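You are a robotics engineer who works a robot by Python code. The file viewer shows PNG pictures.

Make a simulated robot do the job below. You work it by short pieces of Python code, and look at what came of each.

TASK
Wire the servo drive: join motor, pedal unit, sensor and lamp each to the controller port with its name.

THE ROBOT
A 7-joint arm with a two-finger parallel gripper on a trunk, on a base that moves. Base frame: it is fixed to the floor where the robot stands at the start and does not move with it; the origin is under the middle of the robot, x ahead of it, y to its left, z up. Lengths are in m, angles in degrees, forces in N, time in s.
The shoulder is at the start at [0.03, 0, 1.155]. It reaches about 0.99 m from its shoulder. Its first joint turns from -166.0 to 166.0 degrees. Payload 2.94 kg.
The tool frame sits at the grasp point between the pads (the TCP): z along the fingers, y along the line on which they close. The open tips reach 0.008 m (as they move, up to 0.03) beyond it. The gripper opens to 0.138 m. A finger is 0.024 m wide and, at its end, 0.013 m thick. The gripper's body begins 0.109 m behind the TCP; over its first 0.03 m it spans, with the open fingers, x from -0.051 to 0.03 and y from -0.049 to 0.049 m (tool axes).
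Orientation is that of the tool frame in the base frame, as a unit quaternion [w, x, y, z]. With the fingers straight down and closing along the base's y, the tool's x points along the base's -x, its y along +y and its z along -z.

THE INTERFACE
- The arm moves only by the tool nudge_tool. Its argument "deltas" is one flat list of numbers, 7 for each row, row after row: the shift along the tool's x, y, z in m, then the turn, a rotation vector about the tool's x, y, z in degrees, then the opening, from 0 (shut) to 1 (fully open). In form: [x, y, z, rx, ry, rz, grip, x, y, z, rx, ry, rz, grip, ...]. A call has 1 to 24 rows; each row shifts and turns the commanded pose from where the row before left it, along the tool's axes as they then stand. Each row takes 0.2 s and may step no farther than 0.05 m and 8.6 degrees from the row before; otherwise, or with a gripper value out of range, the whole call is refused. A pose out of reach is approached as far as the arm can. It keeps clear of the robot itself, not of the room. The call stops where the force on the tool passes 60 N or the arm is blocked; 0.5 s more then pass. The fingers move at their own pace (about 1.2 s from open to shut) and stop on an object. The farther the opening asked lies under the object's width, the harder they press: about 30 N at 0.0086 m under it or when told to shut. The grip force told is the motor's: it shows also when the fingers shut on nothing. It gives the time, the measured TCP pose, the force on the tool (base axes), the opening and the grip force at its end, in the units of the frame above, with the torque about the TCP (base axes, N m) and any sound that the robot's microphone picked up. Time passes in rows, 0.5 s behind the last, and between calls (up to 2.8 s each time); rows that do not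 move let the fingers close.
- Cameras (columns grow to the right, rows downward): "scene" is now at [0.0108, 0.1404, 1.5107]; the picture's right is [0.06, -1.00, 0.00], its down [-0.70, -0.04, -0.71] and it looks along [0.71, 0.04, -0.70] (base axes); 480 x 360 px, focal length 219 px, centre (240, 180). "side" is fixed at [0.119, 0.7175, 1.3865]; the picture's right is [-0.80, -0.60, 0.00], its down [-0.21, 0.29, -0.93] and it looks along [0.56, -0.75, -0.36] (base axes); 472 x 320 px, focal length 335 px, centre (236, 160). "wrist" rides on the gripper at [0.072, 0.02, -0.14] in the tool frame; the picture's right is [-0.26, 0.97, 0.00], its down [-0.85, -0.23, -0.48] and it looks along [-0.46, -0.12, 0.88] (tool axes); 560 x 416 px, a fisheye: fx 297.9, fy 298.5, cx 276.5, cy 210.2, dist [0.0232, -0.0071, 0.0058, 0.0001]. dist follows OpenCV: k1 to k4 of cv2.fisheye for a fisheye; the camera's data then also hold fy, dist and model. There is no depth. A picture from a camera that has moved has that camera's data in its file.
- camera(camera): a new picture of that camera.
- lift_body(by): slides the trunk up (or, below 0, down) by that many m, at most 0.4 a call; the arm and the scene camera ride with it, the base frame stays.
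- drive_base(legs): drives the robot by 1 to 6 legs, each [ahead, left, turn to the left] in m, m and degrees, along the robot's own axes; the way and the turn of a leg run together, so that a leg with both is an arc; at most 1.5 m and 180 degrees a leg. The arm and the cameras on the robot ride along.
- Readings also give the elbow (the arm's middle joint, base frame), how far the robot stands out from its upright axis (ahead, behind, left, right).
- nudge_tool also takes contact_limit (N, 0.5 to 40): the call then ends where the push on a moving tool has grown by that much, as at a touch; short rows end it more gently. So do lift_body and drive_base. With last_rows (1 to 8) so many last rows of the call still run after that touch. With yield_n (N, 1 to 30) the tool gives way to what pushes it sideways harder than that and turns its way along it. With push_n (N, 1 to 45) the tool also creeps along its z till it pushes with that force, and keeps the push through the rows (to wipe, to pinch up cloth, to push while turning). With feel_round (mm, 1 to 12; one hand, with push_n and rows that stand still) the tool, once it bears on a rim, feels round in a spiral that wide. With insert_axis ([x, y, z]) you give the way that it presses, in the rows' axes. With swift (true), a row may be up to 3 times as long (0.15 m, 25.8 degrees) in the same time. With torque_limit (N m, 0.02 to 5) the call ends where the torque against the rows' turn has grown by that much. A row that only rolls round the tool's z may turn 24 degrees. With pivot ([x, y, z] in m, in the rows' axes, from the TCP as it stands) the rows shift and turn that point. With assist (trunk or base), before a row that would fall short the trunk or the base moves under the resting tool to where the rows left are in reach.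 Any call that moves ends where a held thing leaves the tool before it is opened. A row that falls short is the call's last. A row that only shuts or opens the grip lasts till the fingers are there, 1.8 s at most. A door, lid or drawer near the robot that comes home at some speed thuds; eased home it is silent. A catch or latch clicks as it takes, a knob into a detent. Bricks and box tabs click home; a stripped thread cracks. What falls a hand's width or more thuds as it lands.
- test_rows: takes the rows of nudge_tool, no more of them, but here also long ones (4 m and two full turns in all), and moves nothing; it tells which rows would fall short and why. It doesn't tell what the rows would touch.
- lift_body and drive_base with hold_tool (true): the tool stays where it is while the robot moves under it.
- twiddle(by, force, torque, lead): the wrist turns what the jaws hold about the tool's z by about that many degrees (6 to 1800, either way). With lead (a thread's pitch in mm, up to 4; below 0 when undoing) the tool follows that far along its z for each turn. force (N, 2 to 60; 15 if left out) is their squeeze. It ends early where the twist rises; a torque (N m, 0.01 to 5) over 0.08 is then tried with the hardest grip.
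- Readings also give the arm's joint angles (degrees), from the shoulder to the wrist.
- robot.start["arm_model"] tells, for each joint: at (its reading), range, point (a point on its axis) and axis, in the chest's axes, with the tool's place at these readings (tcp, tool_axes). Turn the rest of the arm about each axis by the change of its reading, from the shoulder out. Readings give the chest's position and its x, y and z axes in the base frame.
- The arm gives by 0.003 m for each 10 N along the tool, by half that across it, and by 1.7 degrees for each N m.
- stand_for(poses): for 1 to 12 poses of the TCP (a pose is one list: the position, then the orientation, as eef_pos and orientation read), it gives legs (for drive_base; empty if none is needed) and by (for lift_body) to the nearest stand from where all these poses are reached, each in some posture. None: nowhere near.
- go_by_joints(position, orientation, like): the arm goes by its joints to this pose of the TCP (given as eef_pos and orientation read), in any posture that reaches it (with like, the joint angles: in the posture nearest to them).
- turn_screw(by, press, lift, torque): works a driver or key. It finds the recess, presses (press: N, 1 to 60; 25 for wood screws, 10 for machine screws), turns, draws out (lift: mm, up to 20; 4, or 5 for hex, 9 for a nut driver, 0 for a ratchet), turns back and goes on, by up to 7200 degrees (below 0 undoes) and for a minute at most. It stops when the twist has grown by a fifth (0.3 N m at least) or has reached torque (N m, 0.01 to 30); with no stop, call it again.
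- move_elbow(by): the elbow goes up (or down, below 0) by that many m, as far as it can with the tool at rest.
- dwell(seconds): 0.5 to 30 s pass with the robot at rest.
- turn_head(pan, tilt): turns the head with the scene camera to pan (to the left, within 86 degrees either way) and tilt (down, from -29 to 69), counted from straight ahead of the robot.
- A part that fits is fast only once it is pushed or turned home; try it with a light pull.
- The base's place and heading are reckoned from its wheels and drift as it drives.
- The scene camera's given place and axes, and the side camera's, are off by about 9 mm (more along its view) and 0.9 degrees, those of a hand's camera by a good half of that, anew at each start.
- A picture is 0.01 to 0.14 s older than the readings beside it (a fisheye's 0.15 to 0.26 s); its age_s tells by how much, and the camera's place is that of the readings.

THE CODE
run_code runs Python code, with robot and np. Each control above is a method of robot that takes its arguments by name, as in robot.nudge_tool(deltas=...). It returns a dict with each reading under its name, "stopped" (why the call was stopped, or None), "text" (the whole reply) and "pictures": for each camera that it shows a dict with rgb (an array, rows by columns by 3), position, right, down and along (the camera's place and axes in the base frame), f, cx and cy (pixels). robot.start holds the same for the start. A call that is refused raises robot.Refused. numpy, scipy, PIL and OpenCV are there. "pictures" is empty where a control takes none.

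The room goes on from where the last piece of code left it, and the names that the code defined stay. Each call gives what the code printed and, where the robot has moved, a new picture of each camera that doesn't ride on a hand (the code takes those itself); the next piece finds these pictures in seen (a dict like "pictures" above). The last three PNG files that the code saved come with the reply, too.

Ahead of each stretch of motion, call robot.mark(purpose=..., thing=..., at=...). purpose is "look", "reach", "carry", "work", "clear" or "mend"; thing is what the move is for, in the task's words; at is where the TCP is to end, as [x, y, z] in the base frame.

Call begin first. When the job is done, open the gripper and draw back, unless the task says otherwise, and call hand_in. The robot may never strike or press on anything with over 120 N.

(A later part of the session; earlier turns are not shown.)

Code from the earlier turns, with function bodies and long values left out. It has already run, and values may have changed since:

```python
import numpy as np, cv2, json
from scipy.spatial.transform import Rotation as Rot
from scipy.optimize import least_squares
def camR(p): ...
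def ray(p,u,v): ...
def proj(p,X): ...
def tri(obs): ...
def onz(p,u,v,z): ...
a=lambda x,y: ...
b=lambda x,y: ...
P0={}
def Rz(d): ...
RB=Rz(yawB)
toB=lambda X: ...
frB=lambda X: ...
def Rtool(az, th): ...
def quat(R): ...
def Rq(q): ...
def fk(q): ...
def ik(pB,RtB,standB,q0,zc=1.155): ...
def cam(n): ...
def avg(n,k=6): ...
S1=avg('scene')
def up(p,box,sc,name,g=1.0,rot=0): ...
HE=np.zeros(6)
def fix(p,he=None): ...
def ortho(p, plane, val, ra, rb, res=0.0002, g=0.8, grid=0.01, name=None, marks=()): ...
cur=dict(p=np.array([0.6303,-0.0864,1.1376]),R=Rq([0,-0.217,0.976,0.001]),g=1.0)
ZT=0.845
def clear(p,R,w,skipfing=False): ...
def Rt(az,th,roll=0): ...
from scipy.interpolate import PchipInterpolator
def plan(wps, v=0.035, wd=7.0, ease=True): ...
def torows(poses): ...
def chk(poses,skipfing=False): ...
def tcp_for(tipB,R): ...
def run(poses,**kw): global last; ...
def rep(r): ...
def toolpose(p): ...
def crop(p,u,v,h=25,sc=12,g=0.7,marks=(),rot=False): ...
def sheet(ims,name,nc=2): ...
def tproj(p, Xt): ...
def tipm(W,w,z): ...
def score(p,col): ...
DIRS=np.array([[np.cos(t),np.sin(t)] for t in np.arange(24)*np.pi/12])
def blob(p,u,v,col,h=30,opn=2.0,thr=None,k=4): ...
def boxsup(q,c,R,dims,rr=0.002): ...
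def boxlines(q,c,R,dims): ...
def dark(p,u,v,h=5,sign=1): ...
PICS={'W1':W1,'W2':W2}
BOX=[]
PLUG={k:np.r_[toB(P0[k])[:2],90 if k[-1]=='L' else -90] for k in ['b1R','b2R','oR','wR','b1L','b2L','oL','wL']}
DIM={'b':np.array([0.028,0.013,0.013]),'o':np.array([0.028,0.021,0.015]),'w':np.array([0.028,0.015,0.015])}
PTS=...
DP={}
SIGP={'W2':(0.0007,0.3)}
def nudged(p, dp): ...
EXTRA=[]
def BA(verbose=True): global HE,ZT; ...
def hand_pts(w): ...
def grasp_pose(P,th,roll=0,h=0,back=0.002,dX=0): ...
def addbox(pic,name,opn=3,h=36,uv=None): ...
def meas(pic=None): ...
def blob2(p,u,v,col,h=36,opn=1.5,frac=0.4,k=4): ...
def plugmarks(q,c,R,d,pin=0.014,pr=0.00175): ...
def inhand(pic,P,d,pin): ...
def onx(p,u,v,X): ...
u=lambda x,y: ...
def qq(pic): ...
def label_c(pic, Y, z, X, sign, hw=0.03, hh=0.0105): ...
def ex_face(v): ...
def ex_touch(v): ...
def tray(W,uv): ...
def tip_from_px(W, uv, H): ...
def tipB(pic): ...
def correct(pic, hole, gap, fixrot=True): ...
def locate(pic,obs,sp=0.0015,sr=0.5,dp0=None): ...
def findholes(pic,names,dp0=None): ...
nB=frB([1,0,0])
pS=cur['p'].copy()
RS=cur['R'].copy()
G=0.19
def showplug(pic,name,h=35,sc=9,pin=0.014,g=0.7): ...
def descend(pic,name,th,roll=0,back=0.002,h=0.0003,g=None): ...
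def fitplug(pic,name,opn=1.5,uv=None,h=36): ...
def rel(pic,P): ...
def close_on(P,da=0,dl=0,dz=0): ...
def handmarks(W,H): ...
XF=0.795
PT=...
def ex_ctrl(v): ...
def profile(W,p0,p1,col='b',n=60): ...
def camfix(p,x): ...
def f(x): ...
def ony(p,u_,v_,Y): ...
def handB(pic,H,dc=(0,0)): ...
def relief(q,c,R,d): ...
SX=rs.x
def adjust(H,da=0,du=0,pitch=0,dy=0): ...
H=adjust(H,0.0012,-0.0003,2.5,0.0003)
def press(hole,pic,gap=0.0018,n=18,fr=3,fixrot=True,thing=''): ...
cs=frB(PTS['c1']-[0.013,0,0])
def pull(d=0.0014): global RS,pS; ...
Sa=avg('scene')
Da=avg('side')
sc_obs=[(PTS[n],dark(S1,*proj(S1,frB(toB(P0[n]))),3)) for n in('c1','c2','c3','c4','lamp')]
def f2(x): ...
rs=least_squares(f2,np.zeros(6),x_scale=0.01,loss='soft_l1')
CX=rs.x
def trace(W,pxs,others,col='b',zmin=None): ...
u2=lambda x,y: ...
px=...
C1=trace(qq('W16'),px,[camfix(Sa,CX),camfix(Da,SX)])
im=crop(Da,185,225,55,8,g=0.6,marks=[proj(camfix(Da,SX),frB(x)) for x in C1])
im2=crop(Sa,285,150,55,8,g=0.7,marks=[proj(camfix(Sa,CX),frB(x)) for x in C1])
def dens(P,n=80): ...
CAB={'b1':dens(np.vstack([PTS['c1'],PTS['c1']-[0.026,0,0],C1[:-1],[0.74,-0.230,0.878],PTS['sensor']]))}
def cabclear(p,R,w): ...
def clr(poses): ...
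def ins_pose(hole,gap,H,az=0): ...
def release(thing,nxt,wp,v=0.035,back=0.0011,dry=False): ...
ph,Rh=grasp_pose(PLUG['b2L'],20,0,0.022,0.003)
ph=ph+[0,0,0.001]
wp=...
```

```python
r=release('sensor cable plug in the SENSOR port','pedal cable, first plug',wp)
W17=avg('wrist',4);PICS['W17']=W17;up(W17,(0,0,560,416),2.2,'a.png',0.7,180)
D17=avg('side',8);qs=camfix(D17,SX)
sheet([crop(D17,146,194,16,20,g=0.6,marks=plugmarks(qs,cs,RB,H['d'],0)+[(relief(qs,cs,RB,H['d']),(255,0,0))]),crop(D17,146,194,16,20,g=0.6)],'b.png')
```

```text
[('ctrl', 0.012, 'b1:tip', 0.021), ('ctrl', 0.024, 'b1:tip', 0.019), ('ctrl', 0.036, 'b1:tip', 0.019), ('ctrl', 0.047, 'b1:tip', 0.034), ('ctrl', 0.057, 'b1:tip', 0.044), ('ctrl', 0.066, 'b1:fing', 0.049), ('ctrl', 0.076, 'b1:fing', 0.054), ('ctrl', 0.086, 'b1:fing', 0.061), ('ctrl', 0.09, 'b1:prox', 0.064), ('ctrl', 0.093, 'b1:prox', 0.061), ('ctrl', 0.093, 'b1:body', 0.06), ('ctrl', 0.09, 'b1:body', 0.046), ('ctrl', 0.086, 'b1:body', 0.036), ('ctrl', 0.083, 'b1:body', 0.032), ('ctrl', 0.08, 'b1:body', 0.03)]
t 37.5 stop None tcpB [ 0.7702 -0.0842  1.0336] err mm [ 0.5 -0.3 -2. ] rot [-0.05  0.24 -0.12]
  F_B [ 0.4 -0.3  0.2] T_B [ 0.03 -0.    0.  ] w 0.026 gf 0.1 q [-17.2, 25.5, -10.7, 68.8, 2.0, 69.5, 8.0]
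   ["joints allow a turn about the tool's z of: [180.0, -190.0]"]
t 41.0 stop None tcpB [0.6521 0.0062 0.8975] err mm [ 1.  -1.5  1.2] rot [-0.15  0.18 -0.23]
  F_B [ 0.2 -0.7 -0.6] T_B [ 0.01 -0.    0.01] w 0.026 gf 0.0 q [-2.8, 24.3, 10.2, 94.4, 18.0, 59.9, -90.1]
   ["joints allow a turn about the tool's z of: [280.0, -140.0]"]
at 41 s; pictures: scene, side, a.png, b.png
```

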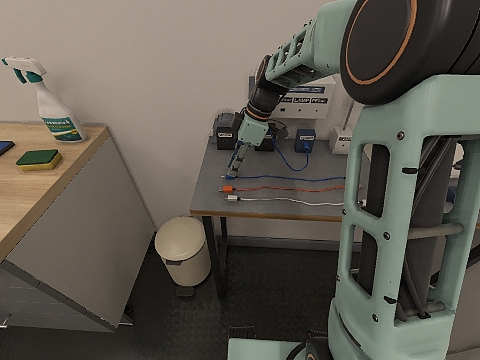

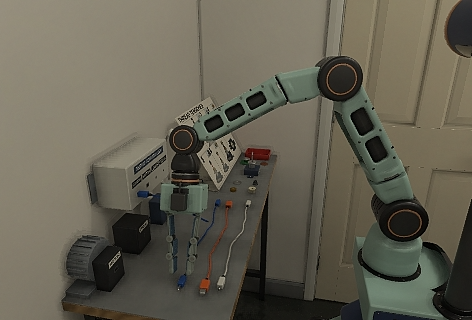

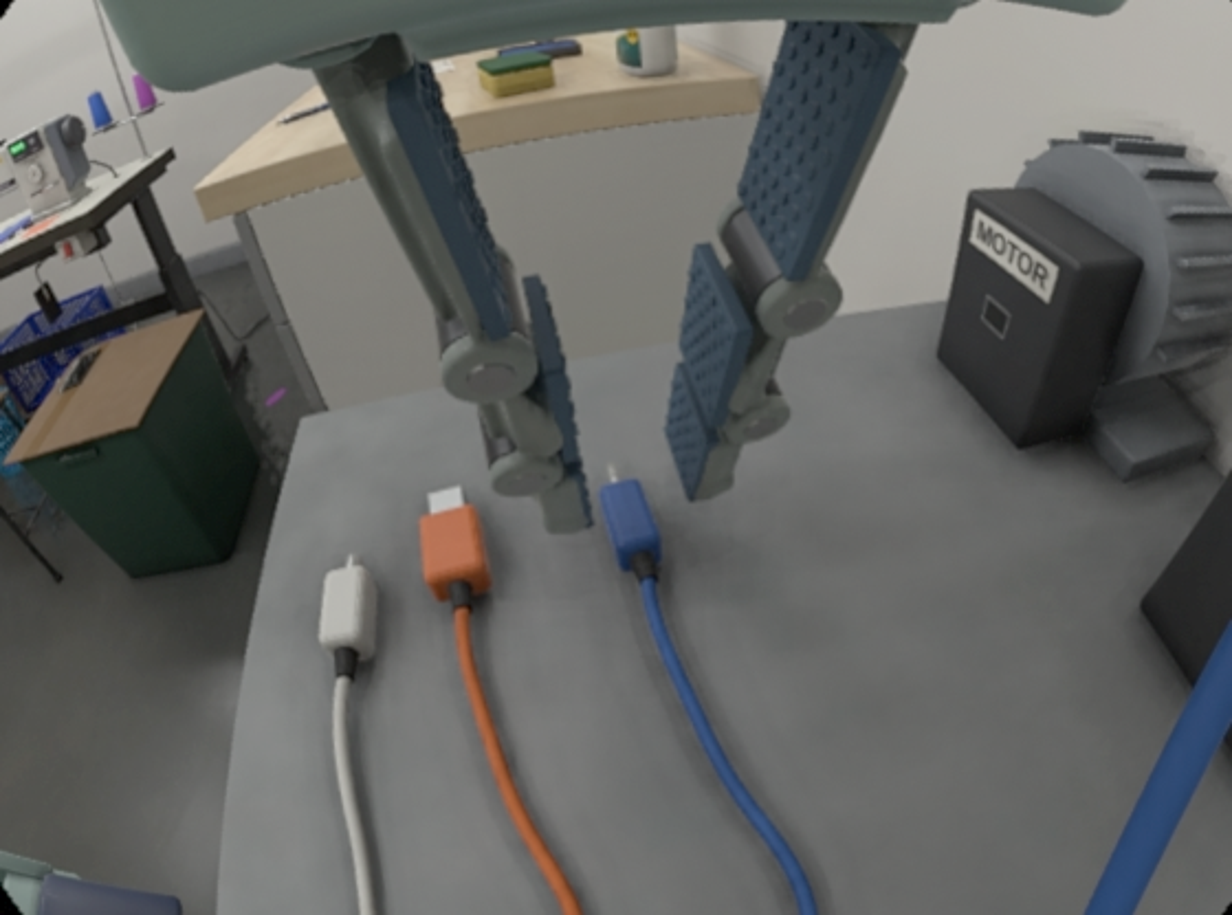

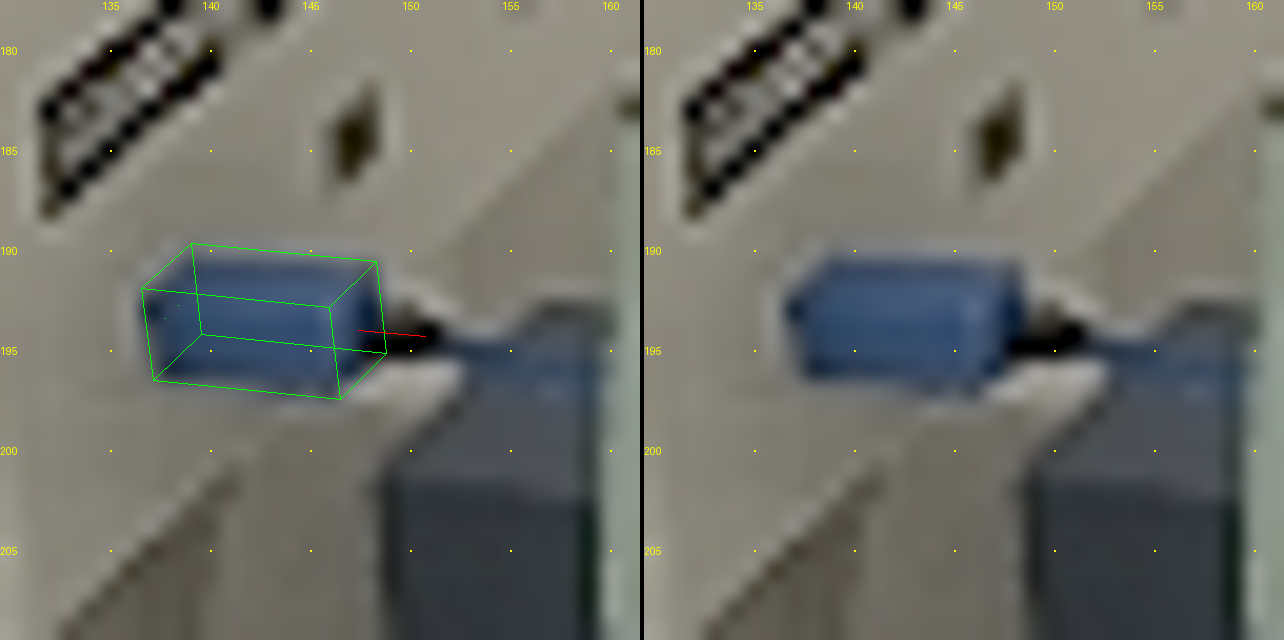

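```python
SIGP['W17']=(0.001,0.4)
PT+=[('W17','motor',np.array(u2(996,317)))]
ims=[addbox('W17','b2L',1.5,uv=u2(630,520)),addbox('W17','oL',2,uv=u2(452,545)),addbox('W17','wL',3,uv=u2(346,608))]
ims.append(crop(W17,*u2(996,317),16,15,g=0.6,marks=[np.array(u2(996,317))]))
BA(False);print(HE,ZT,DP['W17'],DIM);[print(k,PLUG[k]) for k in('b2L','oL','wL')];print(PTS['motor'])
ims+=[showplug('W17',n,30,8,pin=p_) for n,p_ in(('b2L',0.014),('oL',0.012),('wL',0.009))]
sheet(ims,'a.png',3);rel('W17',PLUG['b2L'])
```

```text
[ 0.0031  0.0023  0.0043  0.0111 -0.0004 -0.0036] 0.840641614532578 [-0.0008  0.0007  0.0006  0.0031  0.0038 -0.0008] {'b': array([0.0252, 0.0129, 0.0128]), 'o': array([0.0265, 0.0178, 0.0129]), 'w': array([0.0257, 0.0113, 0.0128])}
b2L [ 0.6509  0.0195 93.4472]
oL [ 0.5961  0.022  94.3592]
wL [ 0.561   0.0065 90.5223]
[0.7955 0.0477 0.8796]
tips vs plug mm: along -3.5 left -1.5  low corner over table 25.5  yaw -0.2
at 41 s; pictures: a.png
```

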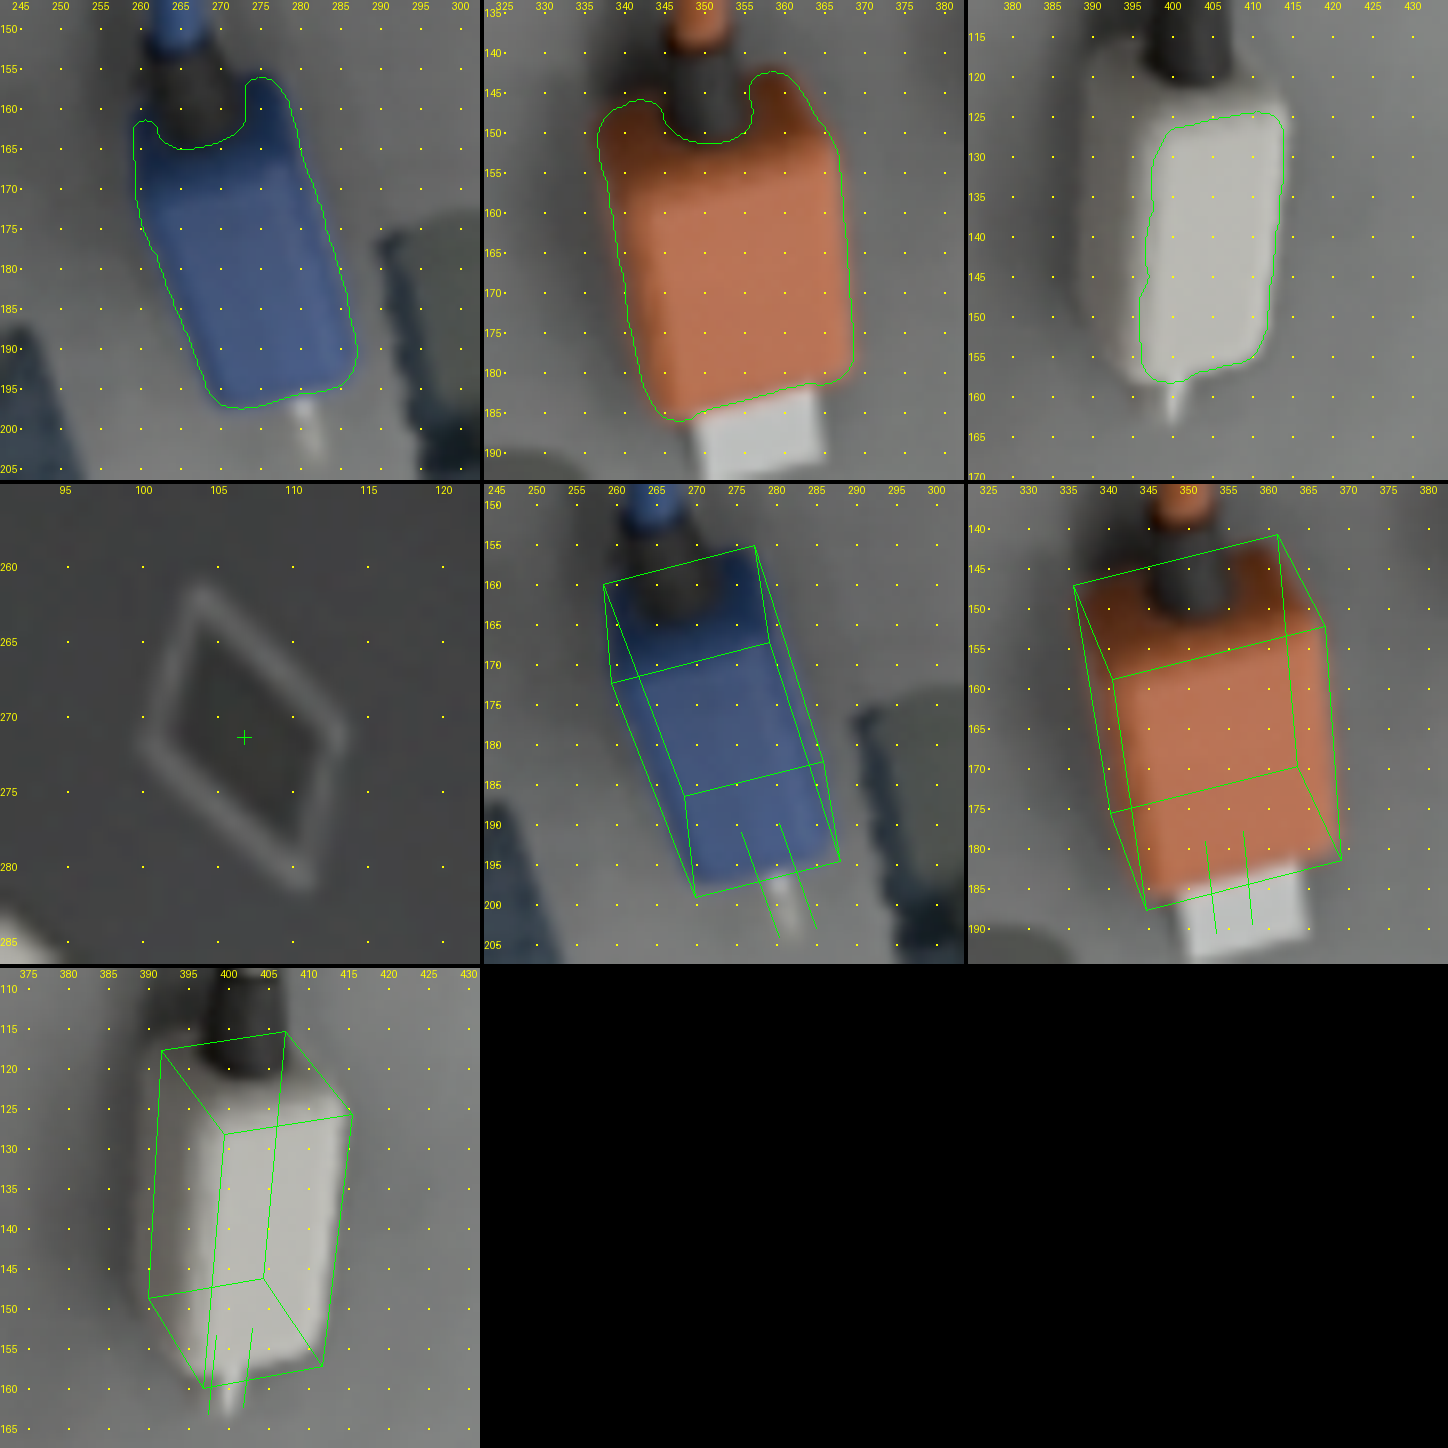

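```python
r=descend('W17','b2L',20,back=0.0025,h=-0.0005)
W18=avg('wrist',4);PICS['W18']=W18
def locate2(pic,obs,plugs,sp=0.001,sr=0.35,dp0=None):
    dp0=np.zeros(6) if dp0 is None else dp0;DP[pic]=dp0;sups=[]
    for n in plugs:
        d=DIM[n[0]];P=PLUG[n];uv=proj(qq(pic),frB([P[0],P[1],ZT+d[2]*0.8]));c=blob(PICS[pic],uv[0],uv[1],n[0],h=38,opn=2);sups.append((n,(c@DIRS.T).max(0)))
    def f(dp):
        q=fix(nudged(PICS[pic],dp));o=[(proj(q,frB(PTS[n]))-uv)/0.35 for n,uv in obs]
        for n,sup in sups:
            d=DIM[n[0]];P=PLUG[n];o.append((boxsup(q,frB([P[0],P[1],ZT+d[2]/2]),RB@Rz(P[2]),d)-sup)/1.2)
        return np.r_[np.concatenate(o),(dp-dp0)[:3]/sp,np.degrees((dp-dp0)[3:])/sr]
    r=least_squares(f,dp0,x_scale=0.001,loss='soft_l1');DP[pic]=r.x;print(pic,'dp',np.round(toB(r.x[:3])*1e3,1),np.round(toB(np.degrees(r.x[3:])),2),'rms',np.sqrt(np.mean(r.fun**2)).round(2))
def motor_obs(pic,dp0=None):
    uv=proj(fix(nudged(PICS[pic],np.zeros(6) if dp0 is None else dp0)),frB(PTS['motor']));return [('motor',dark(PICS[pic],uv[0],uv[1],15,-1))]
mo=motor_obs('W18',DP['W17']);locate2('W18',mo,['oL','b2L']);rel('W18',PLUG['b2L'])
sheet([showplug('W18','b2L',45,8),crop(W18,*mo[0][1],20,12,marks=[mo[0][1]])],'a.png',2)
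```

```text
off [-2.1  1.6 -1.1] move [ -1.6   1.  -25. ]
t 43.3 stop stopped in row 7: the force on the tool changed by as much as was asked; the commanded pose now lies on the row's line, as far along as the tool got tcpB [0.6513 0.0082 0.8724] err mm [0. 0. 0.] rot [0. 0. 0.]
  F_B [-1.6  0.6  0.8] T_B [ 0.01 -0.    0.01] w 0.026 gf 0.0 q [-2.8, 25.9, 10.6, 96.4, 18.2, 56.5, -91.2]
   ["joints allow a turn about the tool's z of: [290.0, -140.0]", "stopped in row 7: the force on the tool changed by as much as was asked; the commanded pose now lies on the row's line, as far along as the tool got"]
W18 dp [-0.3  0.9 -0.2] [-0.06  0.08  0.13] rms 0.51
tips vs plug mm: along -0.4 left -0.2  low corner over table 0.2  yaw 0.5
at 43 s; pictures: scene, side, a.png
```

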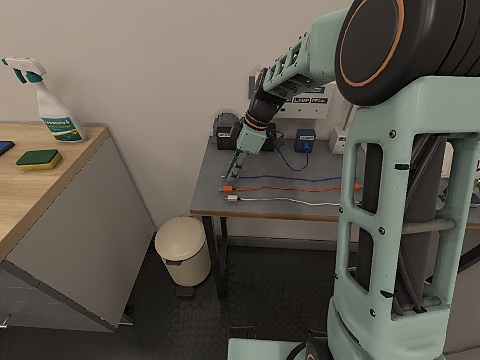

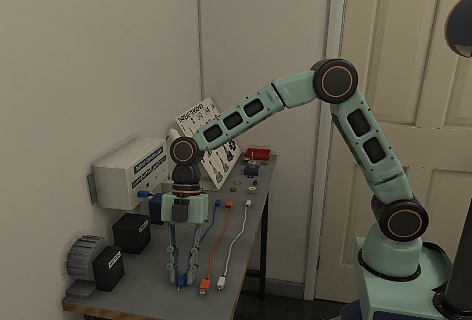

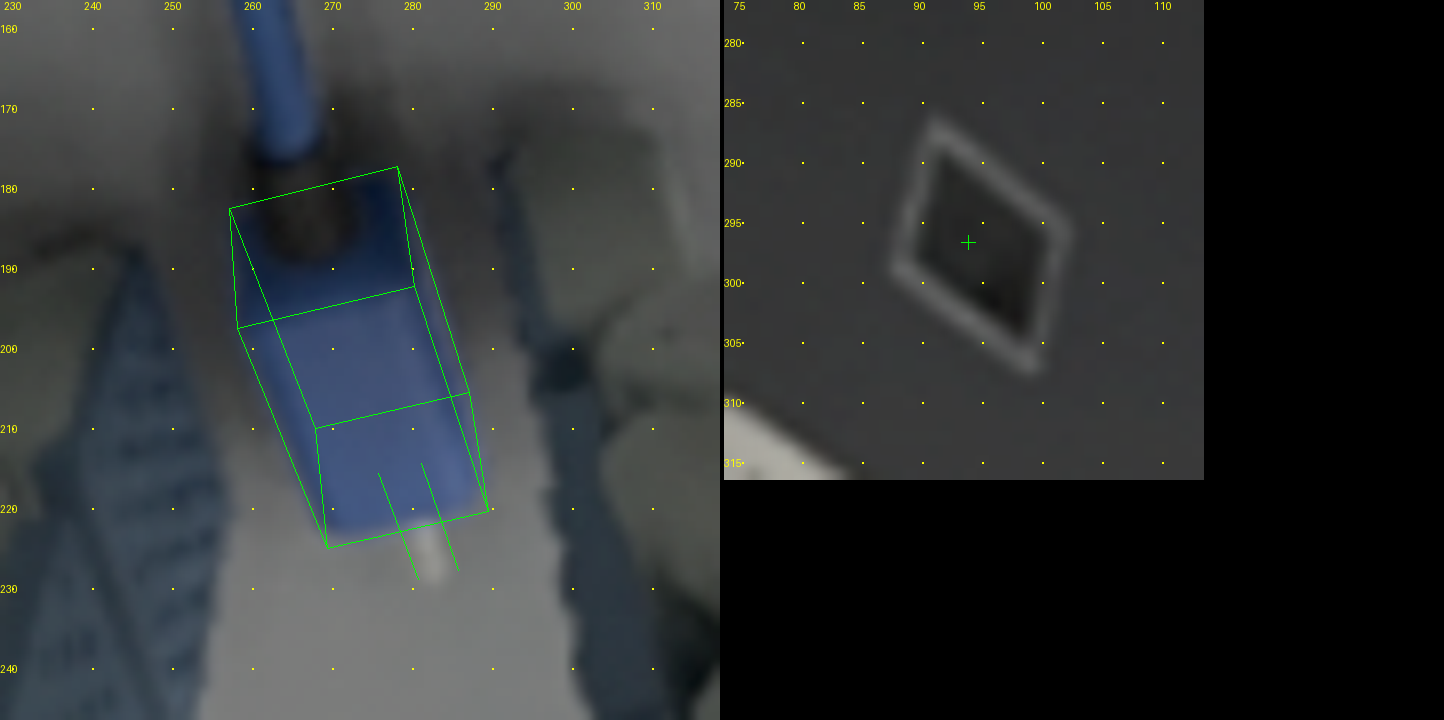

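```python
def close_on(P,da=0,dl=0,dz=0):
    n=np.array([np.cos(np.radians(P[2])),np.sin(np.radians(P[2])),0]);l=np.array([-n[1],n[0],0])
    p=cur['p']+frB(n*da+l*dl+[0,0,dz]);R=cur['R']
    return run([(p,R,cur['g']),(p,R,0.0),(p,R,0.0)])
r=close_on(PLUG['b2L'],-0.0013,0,0.0002)
W19=avg('wrist',4);PICS['W19']=W19
locate2('W19',motor_obs('W19',DP['W18']),['oL'],dp0=DP['W18']);rel('W19',PLUG['b2L'])
H=inhand('W19',PLUG['b2L'],DIM['b'],0.014)
sheet([crop(W19,272,205,32,10,g=0.55,marks=handmarks(W19,H)),crop(W19,272,205,32,10,g=0.55)],'a.png')
```

```text
t 44.3 stop None tcpB [0.6517 0.0078 0.8721] err mm [ 0.3  0.9 -0.5] rot [0. 0. 0.]
  F_B [ 0.7 -0.2  0.1] T_B [-0.    0.01  0.  ] w 0.0137 gf 29.7 q [-2.7, 25.9, 10.6, 96.4, 18.2, 56.5, -91.4]
   ['mean force: [0.06, -0.28, 0.04]', "joints allow a turn about the tool's z of: [290.0, -140.0]"]
W19 dp [-1.2  0.3 -1.3] [-0.16  0.15  0.15] rms 0.34
tips vs plug mm: along -1.5 left -0.2  low corner over table 0.1  yaw 0.5
in hand [-0.0022  0.0002  0.0274] [-0.9407 -0.0083  0.3391]
at 44 s; pictures: scene, side, a.png
```

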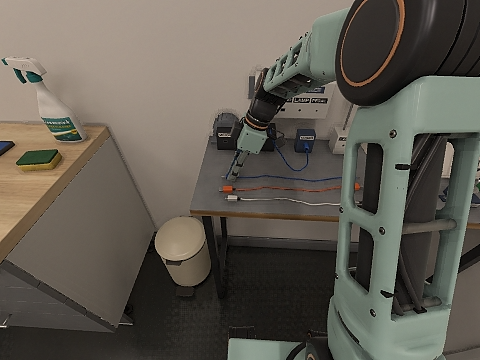

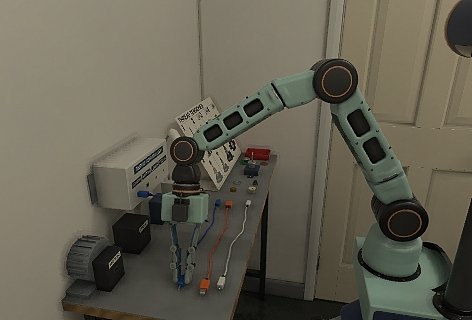

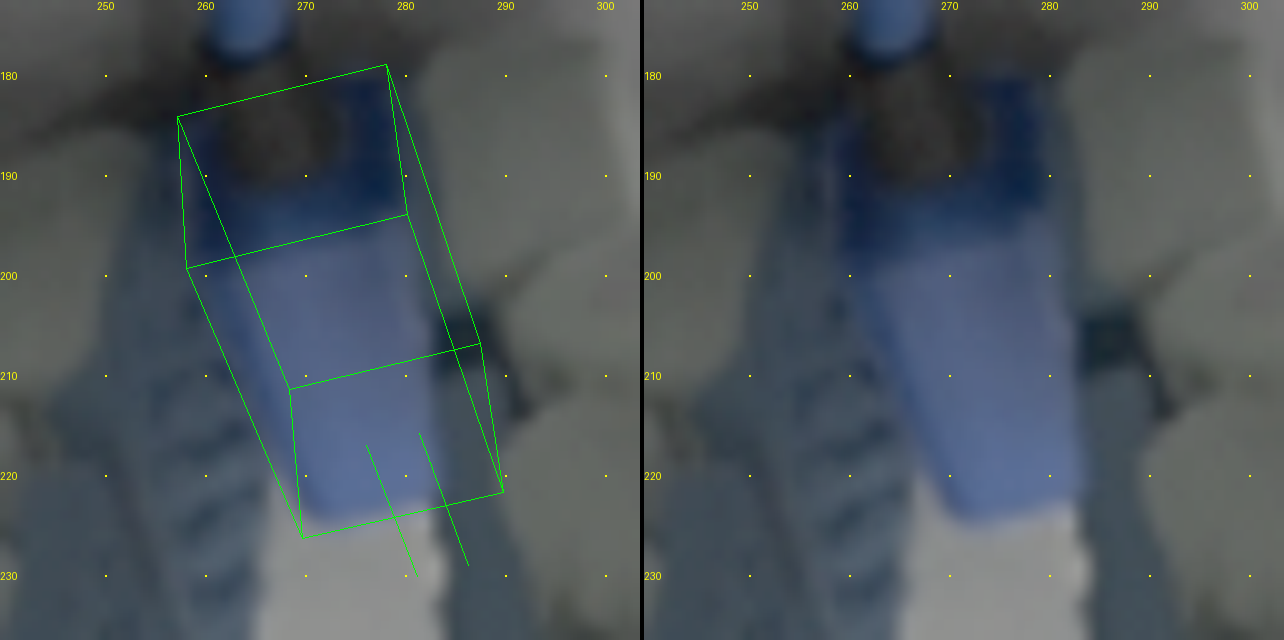

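```python
H['roll']=-35
pI,RI=ins_pose(PTS['pedal'],0.02,H);pI=pI+RI[:,1]*0.007
p0,R0=cur['p'],cur['R']
def at_plug(cB,R): return frB(cB)-R@H['c']
Ra=Rt(62,20,-10);Rb=Rt(25,20,-26)
wp=[(p0+frB([0.002,0,0.014]),R0,0),(at_plug([0.685,0.005,0.882],Ra),Ra,0),(at_plug([0.722,-0.04,0.886],Rb),Rb,0),(pI,RI,0)]
poses=plan(wp,v=0.025);clr(poses)
print(robot.test_rows(deltas=[float(x) for x in torows(poses).ravel()])['text'])
assert min(cabclear(p,R,0.014)[1] for p,R,g in poses)>0.01
robot.mark(purpose='carry',thing='pedal cable plug to the pedal unit',at=ins_pose(PTS['pedal'],0,H)[0].tolist())
r=run(poses)
W20=avg('wrist',4);PICS['W20']=W20
sheet([crop(W20,275,220,45,10,g=0.55,marks=handmarks(W20,H)+[(proj(fix(W20),frB(PTS['pedal'])),(255,0,0))])],'a.png',1);up(W20,(0,0,560,416),2.2,'b.png',0.7,180)
```

```text
[('ctrl', 0.077, 'b1:body', 0.025), ('ctrl', 0.088, 'b1:body', 0.026), ('ctrl', 0.095, 'b1:body', 0.026), ('motor', 0.095, 'b1:body', 0.028), ('motor', 0.089, 'b1:body', 0.032), ('motor', 0.084, 'b1:body', 0.038), ('motor', 0.08, 'b1:body', 0.045), ('pedal', 0.076, 'b1:prox', 0.043), ('pedal', 0.067, 'b1:prox', 0.04), ('pedal', 0.059, 'b1:prox', 0.036), ('pedal', 0.053, 'b1:prox', 0.032), ('pedal', 0.047, 'b1:prox', 0.028), ('pedal', 0.041, 'b1:prox', 0.025), ('pedal', 0.036, 'b1:prox', 0.023), ('pedal', 0.034, 'b1:prox', 0.023)]
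every row is in reach
t 47.7 stop None tcpB [ 0.7371 -0.0702  0.8955] err mm [-0.8  1.5 -0.6] rot [-0.13 -0.11 -0.21]
  F_B [-0.4  0.6 -0.3] T_B [-0.03  0.01  0.01] w 0.0137 gf 29.7 q [-46.0, 35.6, -25.9, 87.9, -29.6, 57.7, 34.8]
   ["joints allow a turn about the tool's z of: [200.0, -220.0]"]
at 48 s; pictures: scene, side, a.png, b.png
```

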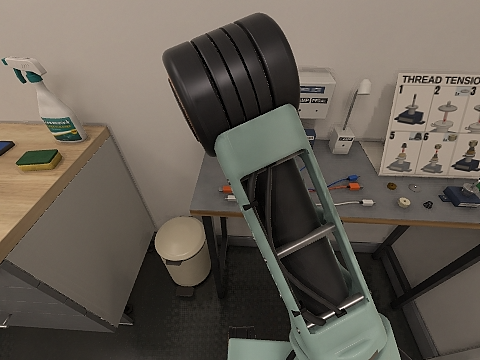

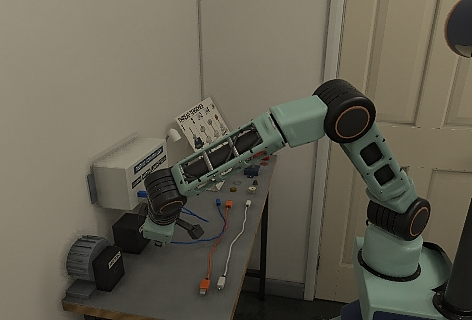

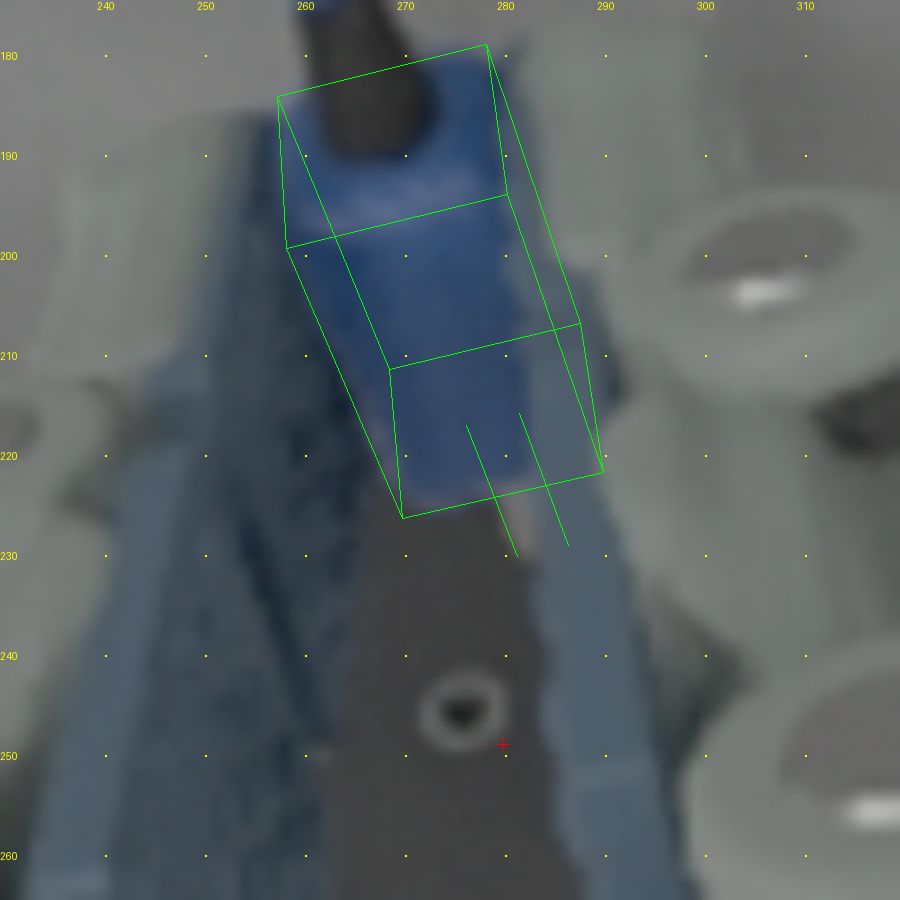

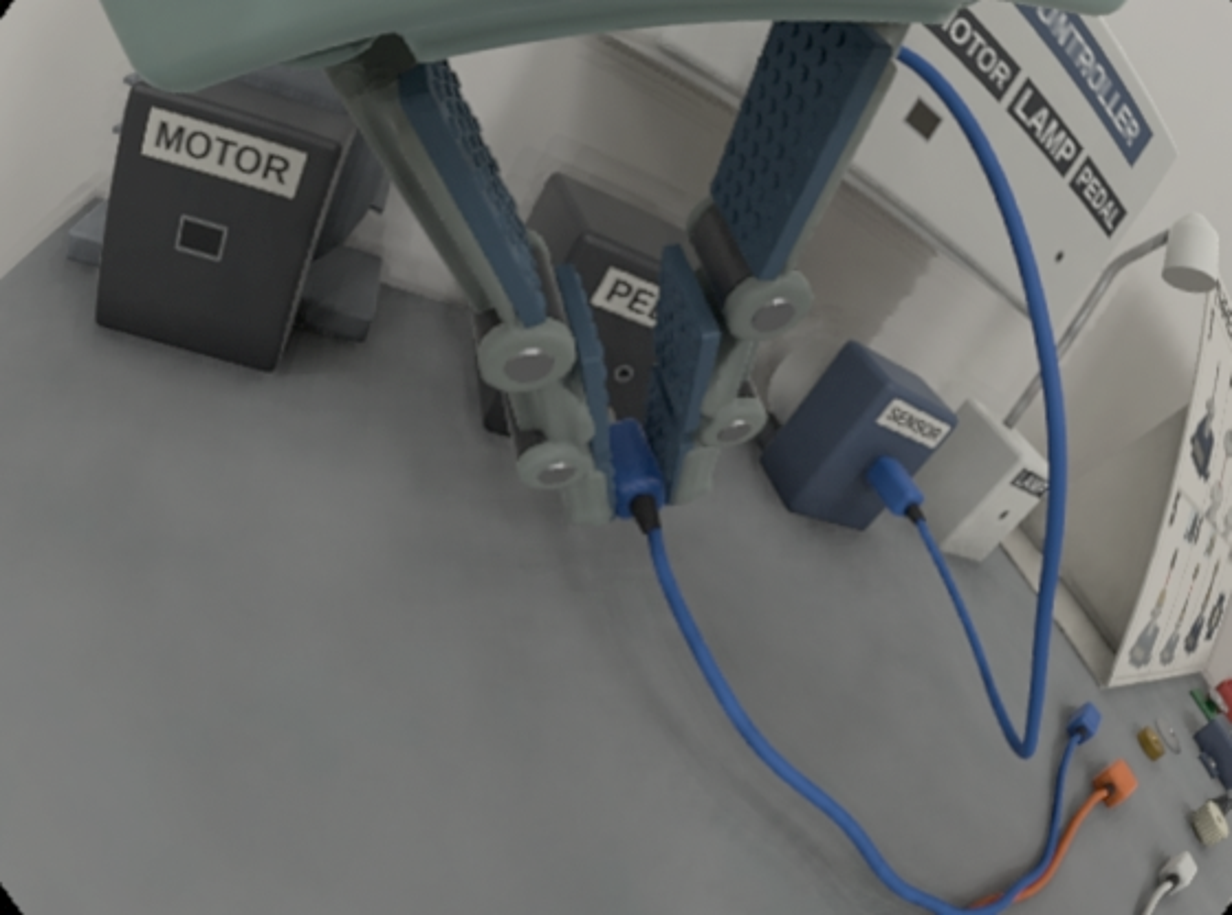

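```python
SIGP['W20']=(0.0012,0.4)
def rectc(W,uv,X0,hw=0.011,hh=0.009,sign=-1,pic=None):
    # centre of a rectangular socket, by point symmetry in a square-on view
    q=fix(W);c0=onx(q,uv[0],uv[1],X0);res=0.0001
    A=np.arange(hh,-hh-res/2,-res);B=np.arange(hw,-hw-res/2,-res);AA,BB=np.meshgrid(A,B,indexing='ij');I=W['rgb'].astype(np.float32).mean(2)
    def patch(c):
        w_=proj(q,frB(np.stack([np.full_like(AA,X0),c[0]+BB,c[1]+AA],-1))).astype(np.float32);P=cv2.remap(I,w_[...,0],w_[...,1],cv2.INTER_CUBIC);return P-cv2.GaussianBlur(P,(0,0),20)
    from scipy.optimize import minimize
    r=minimize(lambda x:(lambda P:-(P*P[::-1,::-1]).sum()/(P*P).sum())(patch(c0[1:]+x*1e-3)),[0,0],method='Nelder-Mead',options=dict(initial_simplex=[[0,0],[.4,0],[0,.4]],xatol=0.02))
    c=c0[1:]+r.x*1e-3;return proj(q,frB([X0,c[0],c[1]]))
o20=[('pedal',np.array([275.8,245.6])),('motor',rectc(W20,u2(201,238),XF)),('c2',rectc(W20,u2(924,119),XF)),('c4',dark(W20,*u2(1059,256),5)),('lamp',dark(W20,*u2(1004,515),5))]
print(o20)
PT+=[('W20',n,uv) for n,uv in o20]
PTS['c2']=PTS['c1']+(PTS['c4']-PTS['c1'])/3
EXTRA[:]=[ex_face,ex_touch,ex_ctrl,lambda v:(v['Xc2']-(v['Xc1']+(v['Xc4']-v['Xc1'])/3))/0.0002]
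def BA2():
    old=dict(DP);BA(False)
    used={x[0] for x in PT}|{x[0] for x in BOX}
    for k in old:
        if k not in used:DP[k]=old[k]
BA2();print(HE,ZT,DP['W20']);[print(k,PTS[k]) for k in('c1','c2','c3','c4','lamp','sensor','pedal','motor')]
H=adjust(H,0.0007,-0.0007,0,-0.0002);print(tproj(W20,H['tip']),tipB('W20'))
p,R=correct('W20',PTS['pedal'],0.004)
r=run(plan([(p,R,0)],v=0.006))
W21=avg('wrist',4);PICS['W21']=W21
def auto(pic,names,dp0=None):
    W=PICS[pic];q=fix(nudged(W,np.zeros(6) if dp0 is None else dp0));o=[]
    for n in names:
        uv=proj(q,frB(PTS[n]))
        o.append((n,rectc(W,uv,XF) if n in('motor','c2') else dark(W,uv[0],uv[1],6 if n!='pedal' else 8,-1 if n=='pedal' else 1)))
    return o
locate('W21',auto('W21',['motor','c2','c4','lamp'],DP['W20']),dp0=DP['W20']*0.5);print(tipB('W21'),PTS['pedal'])
sheet([crop(W21,277,222,25,16,g=0.55,marks=[tproj(W21,H['tip']),(proj(qq('W21'),frB(PTS['pedal'])),(255,0,0))])],'a.png',1)
```

```text
[('pedal', array([275.8, 245.6])), ('motor', array([468.1362, 307.1636])), ('c2', array([139.7259, 360.9289])), ('c4', array([ 77.935, 298.772])), ('lamp', array([103.2694, 181.3998]))]
[ 0.0032  0.0022  0.004   0.0102  0.0001 -0.0035] 0.8410949011240383 [-0.0003  0.0019  0.0009  0.0041  0.0001  0.0128]
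c1 [ 0.7957 -0.0847  1.0046]
c2 [ 0.7956 -0.1363  1.0046]
c3 [ 0.7955 -0.188   1.0046]
c4 [ 0.7953 -0.2397  1.0046]
lamp [ 0.7947 -0.3611  0.88  ]
sensor [ 0.795  -0.2321  0.88  ]
pedal [ 0.7953 -0.0923  0.8801]
motor [0.7952 0.0472 0.8801]
[283.6064 229.1013] (array([ 0.7752, -0.0826,  0.8762]), array([0.9999, 0.0103, 0.0053]))
move tip mm [16.1 -9.7  3.9] rot [-0.07  0.3  -0.59]
t 48.9 stop None tcpB [ 0.7532 -0.0813  0.9019] err mm [-1.1 -0.3  1.8] rot [ 0.12 -0.39  0.14]
  F_B [ 0.   0.8 -0.4] T_B [ 0.01  0.   -0.02] w 0.0137 gf 29.8 q [-43.5, 36.9, -25.6, 84.7, -28.7, 58.4, 32.5]
   ["joints allow a turn about the tool's z of: [190.0, -220.0]"]
W21 dp [-0.8  4.  -0.7] [ 0.1  -0.34 -0.4 ] res [-0.5 -0.7 -0.   2.8  0.1 -2.5  0.5  0.1]
(array([ 0.7918, -0.0911,  0.8805]), array([ 0.9998, -0.0167,  0.0086])) [ 0.7953 -0.0923  0.8801]
at 49 s; pictures: scene, side, a.png
```

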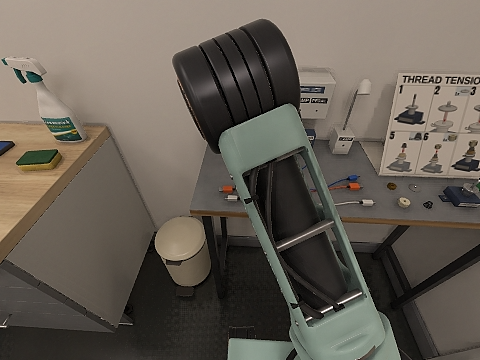

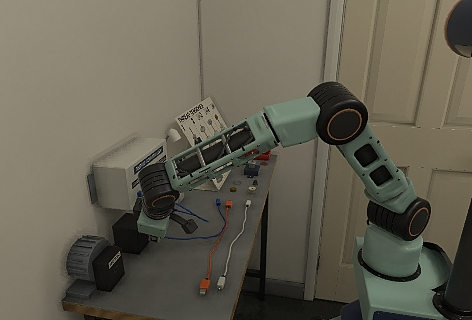

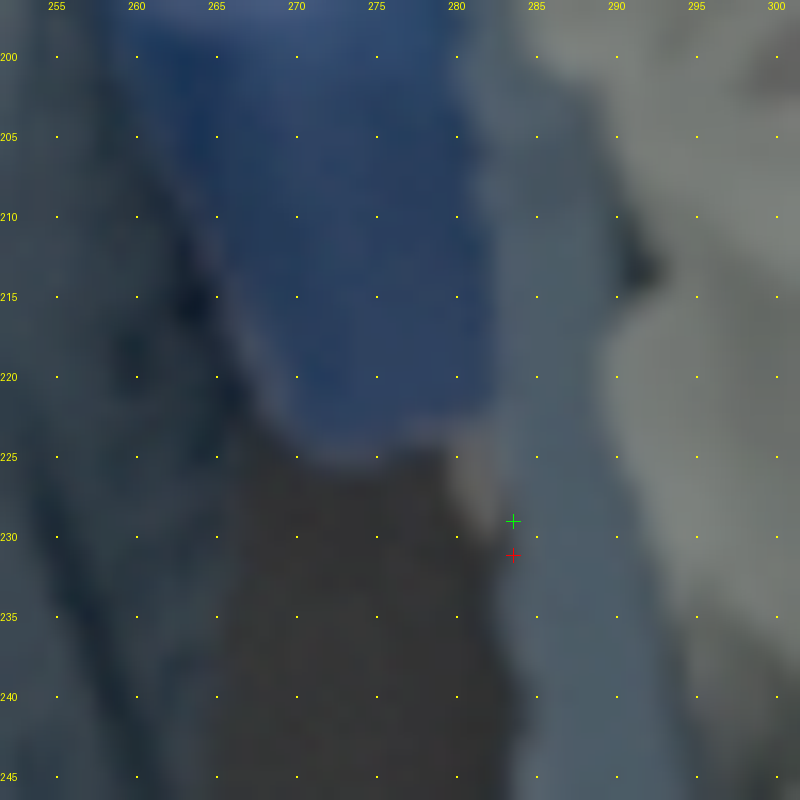

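```python
o21=auto('W21',['motor','c2','c4','lamp'],DP['W20'])
sheet([crop(W21,*uv,20,10,marks=[uv]) for n,uv in o21]+[crop(W20,*uv,20,10,marks=[uv]) for n,uv in o20[1:3]],'a.png',3);up(W21,(0,0,560,416),2.2,'b.png',0.7,180)
```

```text
at 49 s; pictures: a.png, b.png
```

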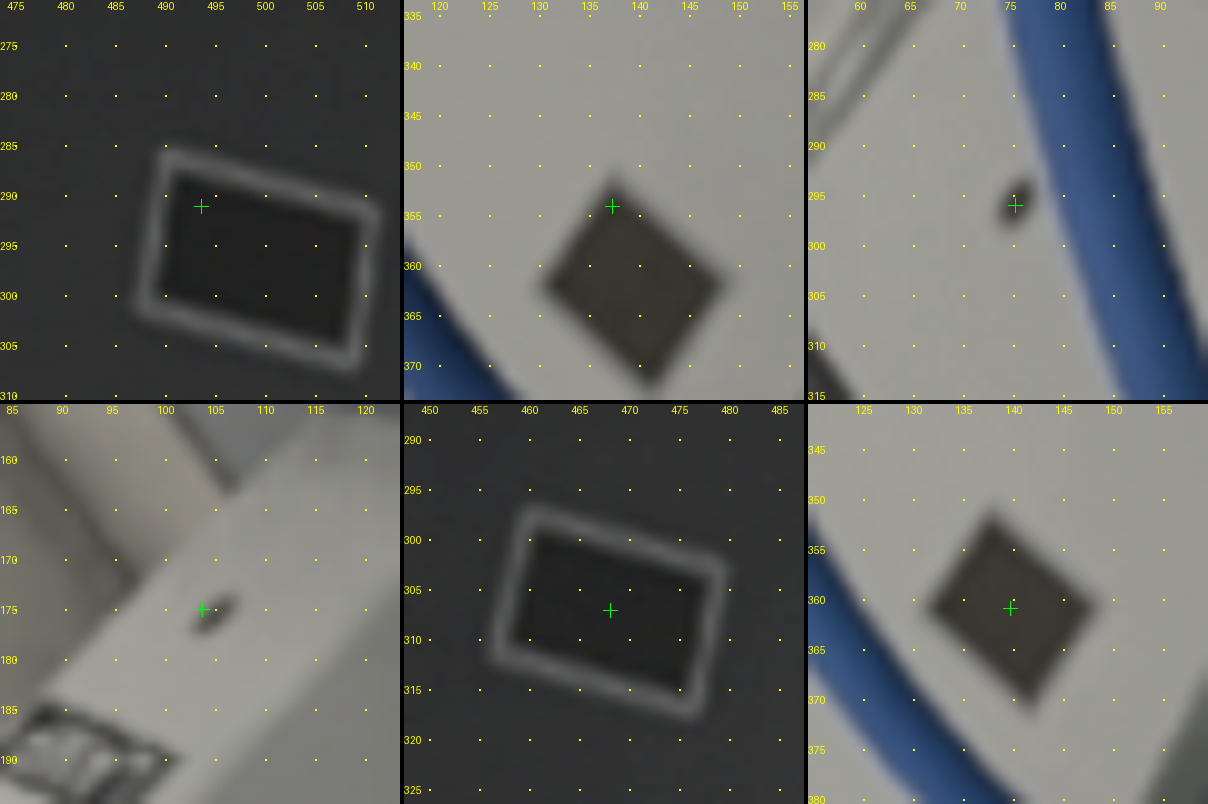

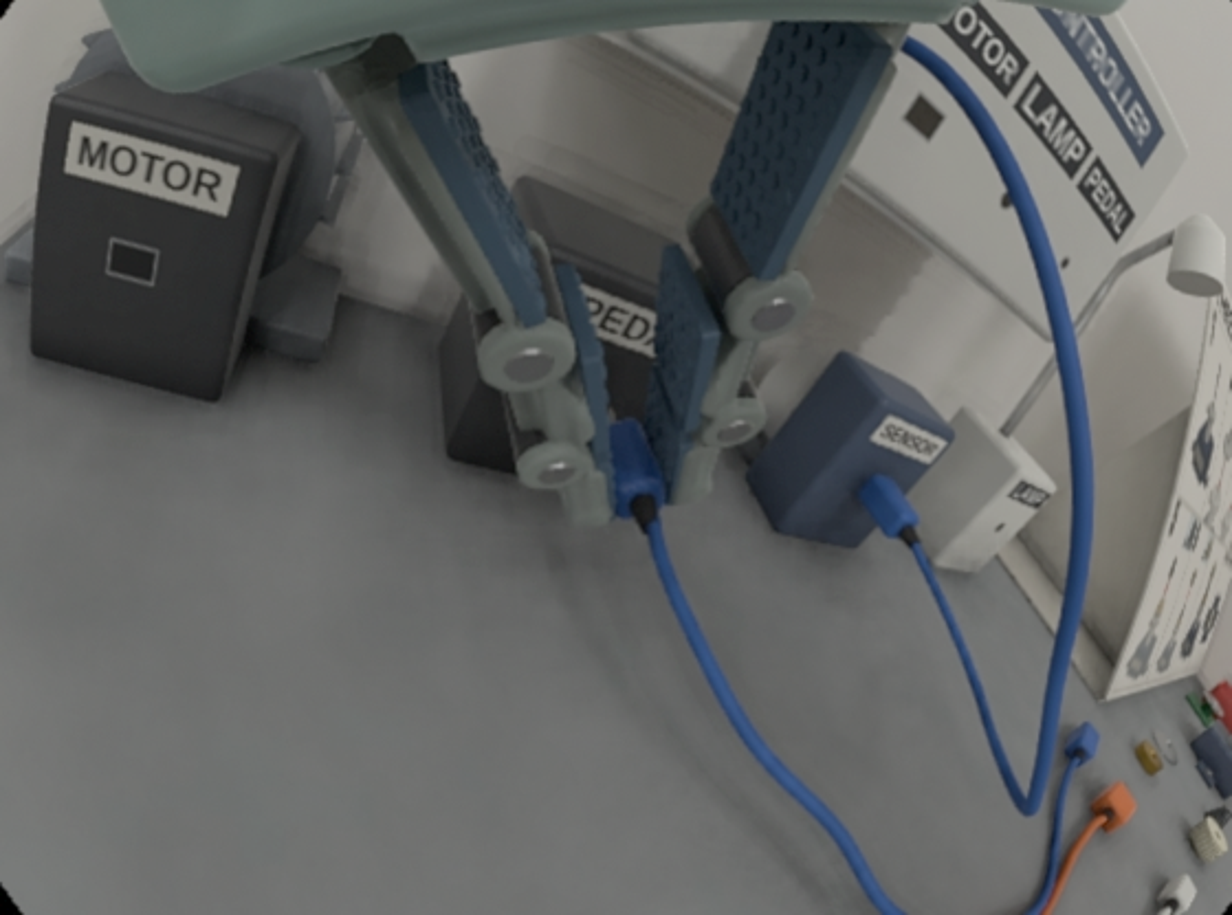

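```python
o21=[('motor',rectc(W21,(499.3,296.4),XF)),('c2',rectc(W21,(139.3,361.8),XF)),('c4',np.array([75.5,295.9])),('lamp',np.array([105.0,175.5]))];print(o21)
locate('W21',o21);print(tipB('W21'),PTS['pedal'],proj(qq('W21'),frB(PTS['pedal'])))
```

```text
[('motor', array([499.4941, 296.3163])), ('c2', array([139.2117, 362.0373])), ('c4', array([ 75.5, 295.9])), ('lamp', array([105. , 175.5]))]
W21 dp [-1.  -0.9 -2.1] [-0.07  0.05 -0.12] res [ 0.  -0.   0.  -0.1 -0.  -0.  -0.1  0. ]
(array([ 0.7915, -0.0959,  0.8789]), array([ 0.9999, -0.0117,  0.0018])) [ 0.7953 -0.0923  0.8801] [288.5575 235.1039]
at 49 s; pictures: none, as the robot has not moved
```

```python
_plan=plan
def plan(wps,**k):
    P=_plan(wps,**k);return P+[P[-1]]
r=press(PTS['pedal'],'W21',gap=0.0018,thing='pedal cable plug into the pedal unit')
W22=avg('wrist',4);PICS['W22']=W22;up(W22,(0,0,560,416),2.2,'b.png',0.7,180)
cs=frB(PTS['pedal']-[0.013,0,0]);RP=Rot.from_rotvec(nB*np.radians(-35)).as_matrix()@RB
sheet([crop(W22,275,208,40,10,g=0.55,marks=plugmarks(fix(W22),cs,RP,H['d'],0))],'a.png',1)
```

```text
move tip mm [1.9 3.6 1.2] rot [0.06 0.1  0.67]
t 49.4 stop None tcpB [ 0.7557 -0.0763  0.9006] err mm [-0.4  1.6 -0.8] rot [-0.19  0.   -0.22]
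  F_B [-0.9 -0.   0.8] T_B [-0.    0.01 -0.02] w 0.0137 gf 29.6 q [-43.3, 37.4, -25.2, 83.7, -28.4, 59.0, 31.6]
   ["joints allow a turn about the tool's z of: [190.0, -220.0]"]
t 53.5 stop stopped in row 3: it sank and bears again, or is held from two sides; the commanded pose is now the measured one tcpB [ 0.7717 -0.0763  0.9023] err mm [0. 0. 0.] rot [0. 0. 0.]
  F_B [-3.8 -0.6  1.8] T_B [-0.03 -0.07  0.01] w 0.0137 gf 29.9 q [-39.4, 42.5, -23.5, 73.2, -24.7, 66.9, 27.6]
   ['mean force: [-6.51, -3.3, 0.83]', "joints allow a turn about the tool's z of: [190.0, -210.0]", 'the tool went since the first touch: [0.0084, 0.0056, 0.0015]', 'heard: snap', 'stopped in row 3: it sank and bears again, or is held from two sides; the commanded pose is now the measured one']
went [16.   0.   1.7]
at 54 s; pictures: scene, side, b.png, a.png
```

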